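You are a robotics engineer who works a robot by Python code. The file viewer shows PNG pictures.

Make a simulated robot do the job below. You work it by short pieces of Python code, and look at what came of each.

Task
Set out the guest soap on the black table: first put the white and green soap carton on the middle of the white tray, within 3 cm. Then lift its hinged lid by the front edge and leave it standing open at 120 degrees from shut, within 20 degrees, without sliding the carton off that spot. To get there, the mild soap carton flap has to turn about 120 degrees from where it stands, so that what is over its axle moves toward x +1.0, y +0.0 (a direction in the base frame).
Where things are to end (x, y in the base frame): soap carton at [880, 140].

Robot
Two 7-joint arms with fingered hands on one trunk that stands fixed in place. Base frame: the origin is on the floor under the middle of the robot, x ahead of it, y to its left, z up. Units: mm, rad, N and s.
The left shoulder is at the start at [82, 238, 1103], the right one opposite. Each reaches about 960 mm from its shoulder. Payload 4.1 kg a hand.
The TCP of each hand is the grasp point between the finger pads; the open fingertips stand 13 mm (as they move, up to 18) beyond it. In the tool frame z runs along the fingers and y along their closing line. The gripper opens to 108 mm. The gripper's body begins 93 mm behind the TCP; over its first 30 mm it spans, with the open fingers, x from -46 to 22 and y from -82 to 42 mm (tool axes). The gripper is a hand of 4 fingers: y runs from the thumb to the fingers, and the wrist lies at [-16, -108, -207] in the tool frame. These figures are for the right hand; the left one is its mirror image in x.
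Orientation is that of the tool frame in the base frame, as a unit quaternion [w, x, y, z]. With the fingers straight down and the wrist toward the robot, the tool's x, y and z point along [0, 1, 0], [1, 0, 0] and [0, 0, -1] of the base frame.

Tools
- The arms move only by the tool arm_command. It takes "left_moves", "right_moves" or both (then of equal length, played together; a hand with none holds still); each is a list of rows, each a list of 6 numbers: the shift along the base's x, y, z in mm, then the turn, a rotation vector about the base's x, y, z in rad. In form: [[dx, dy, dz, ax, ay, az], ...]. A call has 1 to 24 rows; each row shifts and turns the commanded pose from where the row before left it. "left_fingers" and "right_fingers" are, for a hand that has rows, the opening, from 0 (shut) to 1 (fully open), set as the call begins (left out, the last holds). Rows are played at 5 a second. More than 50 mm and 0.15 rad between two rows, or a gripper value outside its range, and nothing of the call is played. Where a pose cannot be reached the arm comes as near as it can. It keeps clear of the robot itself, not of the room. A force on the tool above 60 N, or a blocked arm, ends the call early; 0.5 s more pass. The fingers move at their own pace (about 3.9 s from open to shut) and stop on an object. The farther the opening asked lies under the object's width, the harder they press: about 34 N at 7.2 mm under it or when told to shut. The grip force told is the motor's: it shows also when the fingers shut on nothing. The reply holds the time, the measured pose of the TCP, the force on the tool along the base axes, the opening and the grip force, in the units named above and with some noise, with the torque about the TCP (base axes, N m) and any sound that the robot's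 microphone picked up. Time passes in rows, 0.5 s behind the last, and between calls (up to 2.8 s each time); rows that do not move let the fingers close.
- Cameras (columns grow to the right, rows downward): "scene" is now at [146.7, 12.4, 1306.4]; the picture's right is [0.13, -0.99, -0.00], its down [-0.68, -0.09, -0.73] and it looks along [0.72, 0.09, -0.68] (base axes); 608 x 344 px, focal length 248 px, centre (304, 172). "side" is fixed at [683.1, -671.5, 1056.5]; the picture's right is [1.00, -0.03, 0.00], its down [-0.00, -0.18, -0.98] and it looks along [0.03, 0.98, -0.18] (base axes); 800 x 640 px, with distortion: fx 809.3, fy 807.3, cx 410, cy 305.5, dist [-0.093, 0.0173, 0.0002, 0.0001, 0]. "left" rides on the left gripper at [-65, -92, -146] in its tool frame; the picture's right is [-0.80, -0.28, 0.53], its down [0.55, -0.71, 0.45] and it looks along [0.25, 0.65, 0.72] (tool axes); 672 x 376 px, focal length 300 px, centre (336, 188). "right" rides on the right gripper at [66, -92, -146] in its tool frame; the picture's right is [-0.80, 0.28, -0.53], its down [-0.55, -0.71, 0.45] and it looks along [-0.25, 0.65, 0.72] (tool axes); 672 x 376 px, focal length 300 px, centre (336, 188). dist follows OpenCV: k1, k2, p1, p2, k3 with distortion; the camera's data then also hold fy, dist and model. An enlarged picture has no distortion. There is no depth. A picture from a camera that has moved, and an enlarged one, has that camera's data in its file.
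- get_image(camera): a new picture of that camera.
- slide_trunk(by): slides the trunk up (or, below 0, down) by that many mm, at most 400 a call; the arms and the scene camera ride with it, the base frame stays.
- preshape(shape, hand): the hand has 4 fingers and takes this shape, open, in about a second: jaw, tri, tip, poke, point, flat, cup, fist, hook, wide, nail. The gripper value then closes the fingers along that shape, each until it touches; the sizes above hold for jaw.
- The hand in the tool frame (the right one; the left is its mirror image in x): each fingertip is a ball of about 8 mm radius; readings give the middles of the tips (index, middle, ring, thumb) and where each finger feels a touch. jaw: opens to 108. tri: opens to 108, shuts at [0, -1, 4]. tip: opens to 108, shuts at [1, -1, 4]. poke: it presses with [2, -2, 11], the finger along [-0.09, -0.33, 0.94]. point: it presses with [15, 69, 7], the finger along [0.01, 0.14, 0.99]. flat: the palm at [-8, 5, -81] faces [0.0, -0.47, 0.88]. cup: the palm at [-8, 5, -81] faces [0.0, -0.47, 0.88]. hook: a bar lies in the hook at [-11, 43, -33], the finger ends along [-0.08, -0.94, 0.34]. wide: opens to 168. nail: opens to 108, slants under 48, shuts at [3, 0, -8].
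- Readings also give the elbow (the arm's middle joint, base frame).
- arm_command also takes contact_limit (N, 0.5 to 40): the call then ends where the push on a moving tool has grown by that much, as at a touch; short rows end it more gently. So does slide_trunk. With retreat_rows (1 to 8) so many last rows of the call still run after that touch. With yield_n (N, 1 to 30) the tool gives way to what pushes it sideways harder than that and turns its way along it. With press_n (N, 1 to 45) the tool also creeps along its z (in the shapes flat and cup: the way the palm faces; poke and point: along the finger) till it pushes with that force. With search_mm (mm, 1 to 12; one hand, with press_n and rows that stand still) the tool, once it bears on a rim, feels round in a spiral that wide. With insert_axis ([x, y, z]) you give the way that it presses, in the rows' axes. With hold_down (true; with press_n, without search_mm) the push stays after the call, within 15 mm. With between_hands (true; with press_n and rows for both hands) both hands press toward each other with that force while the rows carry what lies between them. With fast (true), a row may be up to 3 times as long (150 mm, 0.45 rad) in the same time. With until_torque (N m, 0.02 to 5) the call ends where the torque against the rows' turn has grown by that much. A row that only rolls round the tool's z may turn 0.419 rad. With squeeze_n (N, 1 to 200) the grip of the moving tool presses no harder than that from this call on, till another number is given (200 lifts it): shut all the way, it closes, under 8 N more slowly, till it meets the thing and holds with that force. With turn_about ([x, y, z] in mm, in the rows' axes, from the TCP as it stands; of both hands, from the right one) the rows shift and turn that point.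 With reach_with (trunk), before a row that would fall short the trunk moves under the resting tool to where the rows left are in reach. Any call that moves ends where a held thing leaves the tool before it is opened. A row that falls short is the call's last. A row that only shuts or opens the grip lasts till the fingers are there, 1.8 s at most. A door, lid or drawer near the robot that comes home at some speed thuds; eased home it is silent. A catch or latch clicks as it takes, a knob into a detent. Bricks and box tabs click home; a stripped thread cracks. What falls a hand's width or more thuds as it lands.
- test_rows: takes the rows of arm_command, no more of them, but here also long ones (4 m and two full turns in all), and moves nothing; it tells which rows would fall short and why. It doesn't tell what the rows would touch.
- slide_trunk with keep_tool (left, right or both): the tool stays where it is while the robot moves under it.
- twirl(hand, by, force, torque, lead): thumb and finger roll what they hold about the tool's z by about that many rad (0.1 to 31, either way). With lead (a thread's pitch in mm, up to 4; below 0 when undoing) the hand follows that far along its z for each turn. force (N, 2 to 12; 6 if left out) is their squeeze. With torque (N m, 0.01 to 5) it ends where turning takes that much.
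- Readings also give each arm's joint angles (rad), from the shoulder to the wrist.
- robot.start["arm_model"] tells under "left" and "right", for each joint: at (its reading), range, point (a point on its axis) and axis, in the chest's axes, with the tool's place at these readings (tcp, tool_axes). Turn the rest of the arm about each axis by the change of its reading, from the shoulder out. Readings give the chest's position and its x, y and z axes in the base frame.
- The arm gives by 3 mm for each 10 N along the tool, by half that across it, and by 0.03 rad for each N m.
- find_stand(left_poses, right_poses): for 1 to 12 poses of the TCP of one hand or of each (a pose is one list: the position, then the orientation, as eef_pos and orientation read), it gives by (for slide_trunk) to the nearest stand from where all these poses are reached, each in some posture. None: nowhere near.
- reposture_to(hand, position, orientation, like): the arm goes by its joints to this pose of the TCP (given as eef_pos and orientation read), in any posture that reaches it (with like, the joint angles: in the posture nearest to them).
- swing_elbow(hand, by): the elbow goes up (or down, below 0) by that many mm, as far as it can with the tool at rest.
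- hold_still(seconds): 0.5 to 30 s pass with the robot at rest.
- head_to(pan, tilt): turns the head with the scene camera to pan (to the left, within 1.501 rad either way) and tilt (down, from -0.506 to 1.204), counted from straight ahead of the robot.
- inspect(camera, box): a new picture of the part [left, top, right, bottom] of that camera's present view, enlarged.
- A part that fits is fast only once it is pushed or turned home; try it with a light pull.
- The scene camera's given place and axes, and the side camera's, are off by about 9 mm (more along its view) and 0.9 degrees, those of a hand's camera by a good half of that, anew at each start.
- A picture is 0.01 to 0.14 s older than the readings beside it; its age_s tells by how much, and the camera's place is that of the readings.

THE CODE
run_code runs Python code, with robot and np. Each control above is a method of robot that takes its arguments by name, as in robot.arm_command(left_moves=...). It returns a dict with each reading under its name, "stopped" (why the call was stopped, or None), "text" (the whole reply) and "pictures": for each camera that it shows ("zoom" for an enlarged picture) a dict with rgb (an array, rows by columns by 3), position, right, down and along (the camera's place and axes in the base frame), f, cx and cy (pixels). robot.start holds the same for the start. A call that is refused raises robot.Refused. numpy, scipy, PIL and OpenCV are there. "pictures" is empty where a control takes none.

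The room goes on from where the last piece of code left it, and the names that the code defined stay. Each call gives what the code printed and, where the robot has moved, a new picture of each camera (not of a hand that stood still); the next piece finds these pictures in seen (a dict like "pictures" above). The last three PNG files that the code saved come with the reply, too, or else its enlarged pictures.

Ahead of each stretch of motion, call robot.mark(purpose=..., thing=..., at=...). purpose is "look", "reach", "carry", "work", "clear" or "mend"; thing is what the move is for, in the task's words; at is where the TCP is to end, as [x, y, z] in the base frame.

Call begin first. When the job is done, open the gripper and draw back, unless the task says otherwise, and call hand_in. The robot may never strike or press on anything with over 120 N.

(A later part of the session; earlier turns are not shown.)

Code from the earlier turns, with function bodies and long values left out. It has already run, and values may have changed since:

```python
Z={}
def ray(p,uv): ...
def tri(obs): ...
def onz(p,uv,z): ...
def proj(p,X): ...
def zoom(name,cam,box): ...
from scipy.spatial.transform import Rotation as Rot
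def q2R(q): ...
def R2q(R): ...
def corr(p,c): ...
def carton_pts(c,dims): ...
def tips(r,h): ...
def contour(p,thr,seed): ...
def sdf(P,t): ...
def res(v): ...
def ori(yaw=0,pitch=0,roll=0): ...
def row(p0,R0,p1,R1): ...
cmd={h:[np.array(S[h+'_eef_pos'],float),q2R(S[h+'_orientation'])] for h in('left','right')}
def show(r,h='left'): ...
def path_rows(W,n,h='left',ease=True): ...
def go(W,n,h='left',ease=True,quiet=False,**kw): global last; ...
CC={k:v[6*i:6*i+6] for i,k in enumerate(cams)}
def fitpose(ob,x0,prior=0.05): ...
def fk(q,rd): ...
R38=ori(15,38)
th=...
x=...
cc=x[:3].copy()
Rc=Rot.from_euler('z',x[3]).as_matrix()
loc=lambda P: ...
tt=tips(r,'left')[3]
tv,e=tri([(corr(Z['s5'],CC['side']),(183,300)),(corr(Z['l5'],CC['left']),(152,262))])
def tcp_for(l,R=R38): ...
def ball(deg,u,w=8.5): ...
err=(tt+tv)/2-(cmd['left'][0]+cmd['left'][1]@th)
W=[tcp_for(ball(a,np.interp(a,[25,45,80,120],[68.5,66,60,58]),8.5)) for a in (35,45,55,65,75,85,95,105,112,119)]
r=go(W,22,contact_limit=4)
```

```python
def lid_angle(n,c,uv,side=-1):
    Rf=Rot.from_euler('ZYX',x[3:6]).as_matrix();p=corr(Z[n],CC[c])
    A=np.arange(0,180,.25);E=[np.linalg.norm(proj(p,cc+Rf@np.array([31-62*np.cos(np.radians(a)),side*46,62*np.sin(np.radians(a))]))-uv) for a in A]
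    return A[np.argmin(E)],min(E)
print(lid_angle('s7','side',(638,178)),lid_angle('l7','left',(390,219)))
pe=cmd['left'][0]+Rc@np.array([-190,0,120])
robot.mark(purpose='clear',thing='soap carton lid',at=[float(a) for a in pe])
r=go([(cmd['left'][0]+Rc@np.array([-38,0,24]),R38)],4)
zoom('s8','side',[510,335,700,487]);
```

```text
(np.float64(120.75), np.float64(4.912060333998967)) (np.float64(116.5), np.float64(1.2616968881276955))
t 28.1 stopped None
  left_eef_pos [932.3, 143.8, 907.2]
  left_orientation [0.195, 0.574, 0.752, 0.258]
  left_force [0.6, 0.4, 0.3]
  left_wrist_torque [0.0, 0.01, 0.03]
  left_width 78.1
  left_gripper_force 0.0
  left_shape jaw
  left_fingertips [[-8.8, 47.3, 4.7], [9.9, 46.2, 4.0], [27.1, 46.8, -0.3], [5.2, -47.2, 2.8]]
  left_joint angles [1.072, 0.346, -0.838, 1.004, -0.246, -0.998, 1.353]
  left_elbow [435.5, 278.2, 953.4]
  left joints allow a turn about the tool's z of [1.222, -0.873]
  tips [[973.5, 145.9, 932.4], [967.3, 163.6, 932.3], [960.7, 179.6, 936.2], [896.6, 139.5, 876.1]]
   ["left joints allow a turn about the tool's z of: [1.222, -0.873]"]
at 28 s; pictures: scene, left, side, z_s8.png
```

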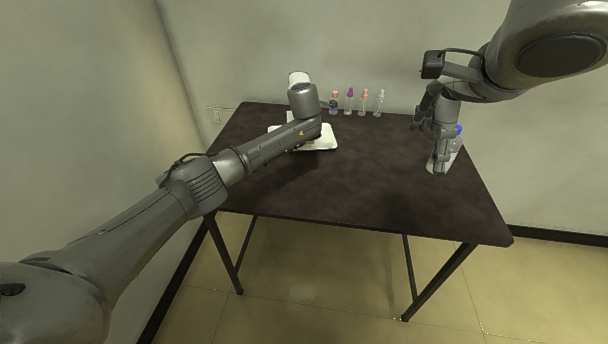

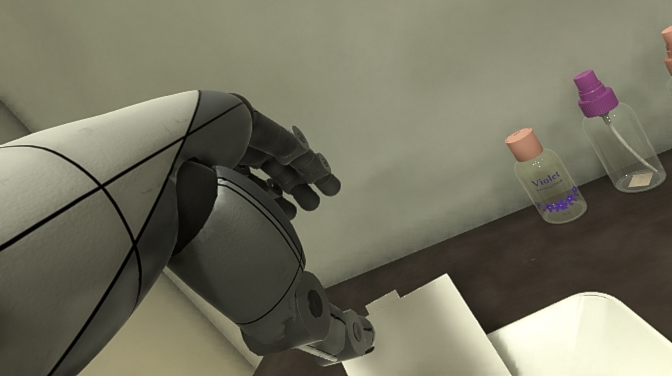

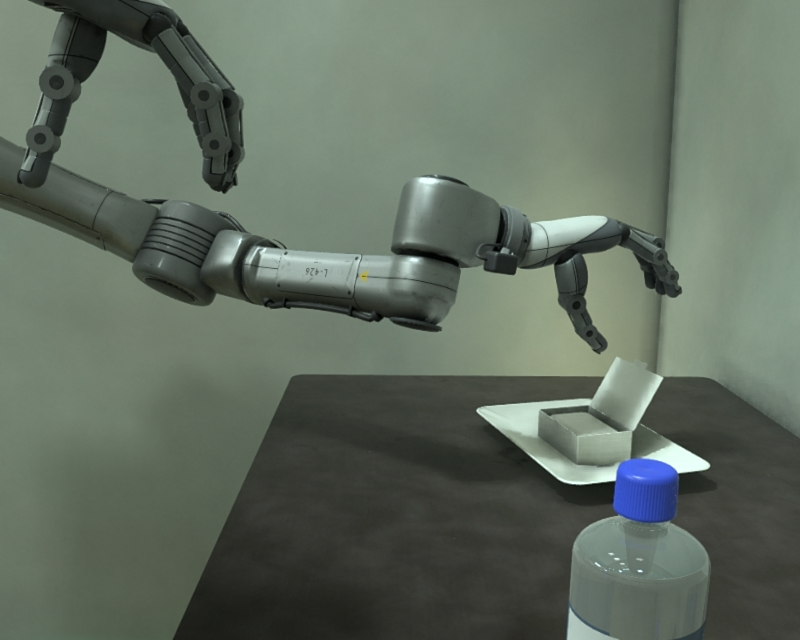

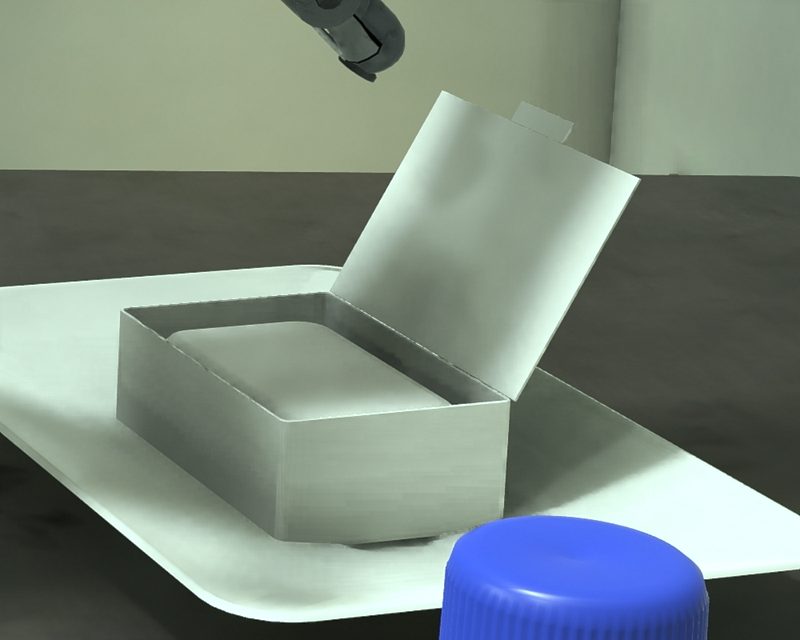

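```python
pe=np.array([740,230,975.])
robot.mark(purpose='clear',thing='soap carton',at=[float(a) for a in pe])
r=go([(pe,ori(8,25))],9,left_fingers=1.0)
zoom('s9','side',[510,335,700,487]);zoom('c9','scene',[255,105,350,165]);zoom('r9','right',[100,0,290,120]);
```

```text
t 30.8 stopped None
  left_eef_pos [738.9, 231.0, 975.2]
  left_orientation [0.142, 0.639, 0.738, 0.163]
  left_force [-0.4, -0.6, -0.1]
  left_wrist_torque [-0.01, -0.02, -0.01]
  left_width 103.3
  left_gripper_force 0.0
  left_shape jaw
  left_fingertips [[-9.1, 61.1, 4.0], [10.5, 61.9, 3.7], [26.6, 63.4, 1.2], [6.9, -60.7, 2.2]]
  left_joint angles [0.829, 0.726, -0.602, 1.977, 0.213, -1.524, 1.023]
  left_elbow [367.7, 440.9, 938.3]
  left joints allow a turn about the tool's z of [4.189, -1.92]
  tips [[796.7, 230.2, 997.4], [794.5, 249.7, 998.0], [792.5, 265.6, 1000.8], [684.4, 230.1, 947.6]]
   ["left joints allow a turn about the tool's z of: [4.189, -1.92]"]
at 31 s; pictures: scene, left, side, z_s9.png, z_c9.png, z_r9.png
```

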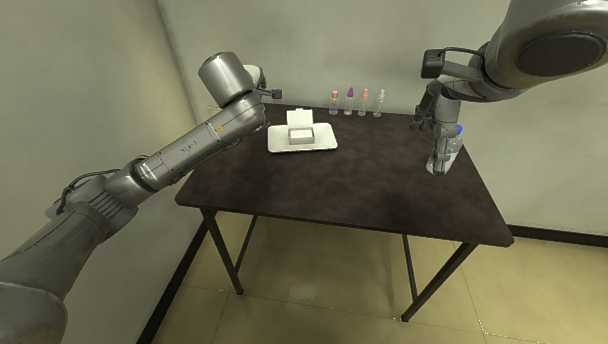

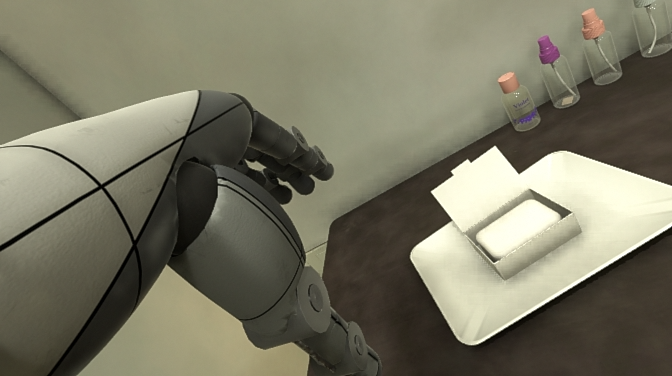

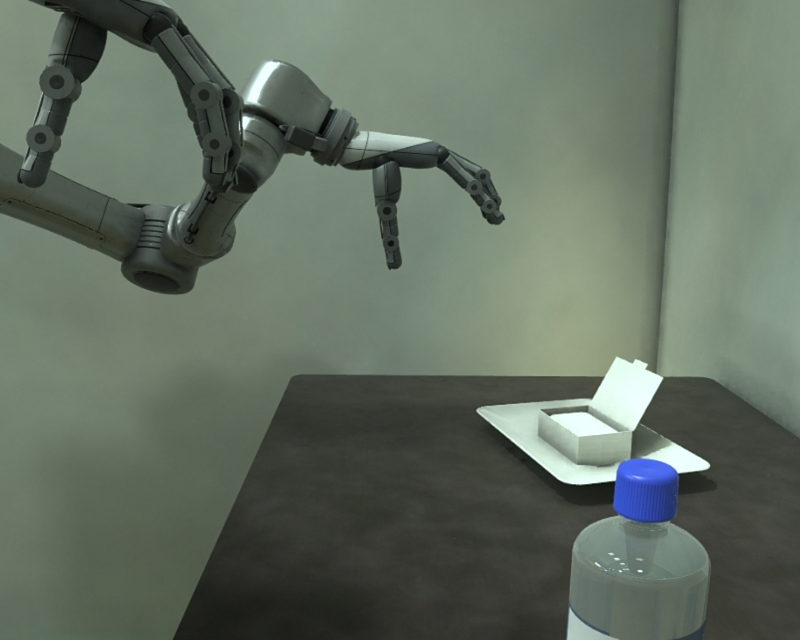

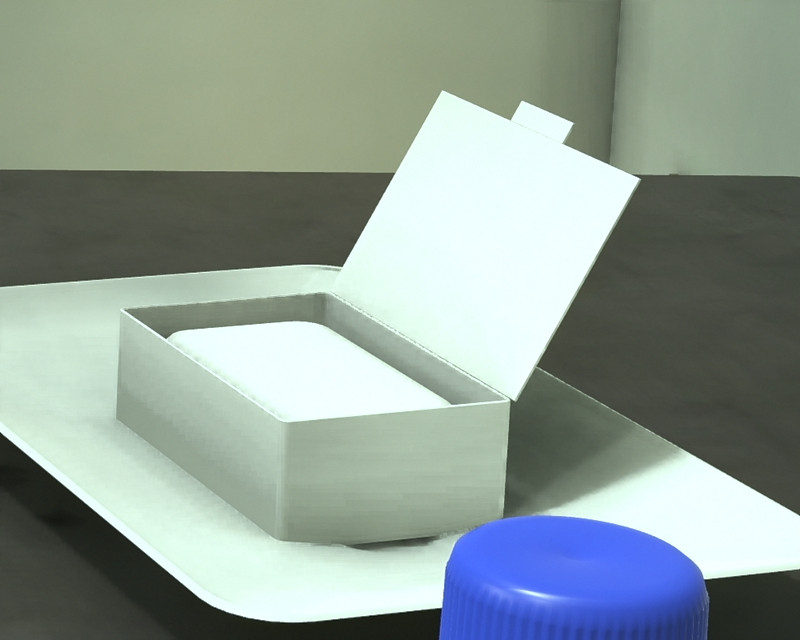

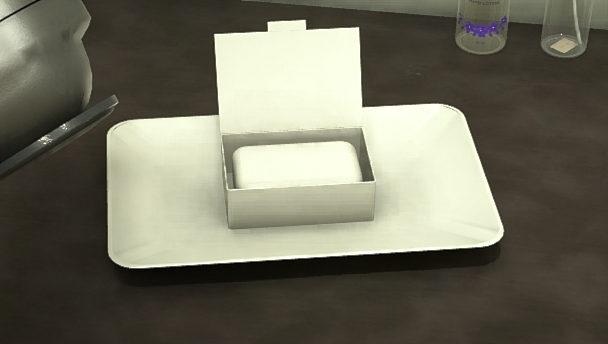

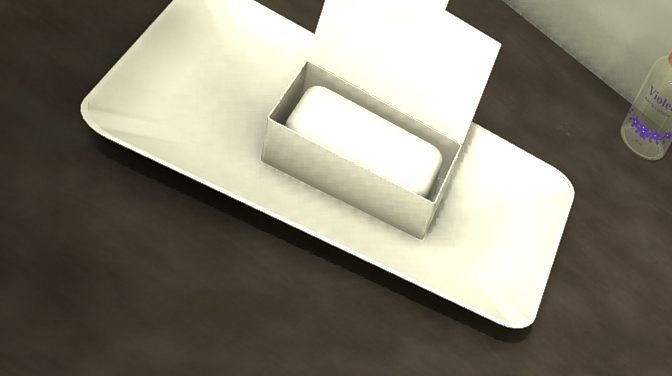

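```python
a,b,c_=corr(Z['s9'],CC['side']),corr(Z['c9'],CC['scene']),corr(Z['r9'],CC['right'])
T3=lambda *u:tri(list(zip((a,b,c_),u)))[0]
FR=T3((285,422),(375,181),(434,204));FL=T3((121,310),(226,190),(268,119));BR=T3((514,400),(362,126),(462,145));top=T3((640,179),(359,27),(501,44))
u1,u2=FR-BR,top-BR
print('centre',(FL+BR)/2,'angle',np.degrees(np.arccos(u1@u2/np.linalg.norm(u1)/np.linalg.norm(u2))),lid_angle('s9','side',(641,179)))
```

```text
centre [884.5 136.7 794.9] angle 119.95398495799195 (np.float64(121.5), np.float64(4.206032532344545))
at 31 s; pictures: none, as the robot has not moved
```

Request:
hand_in()

```text
Handed in.
```

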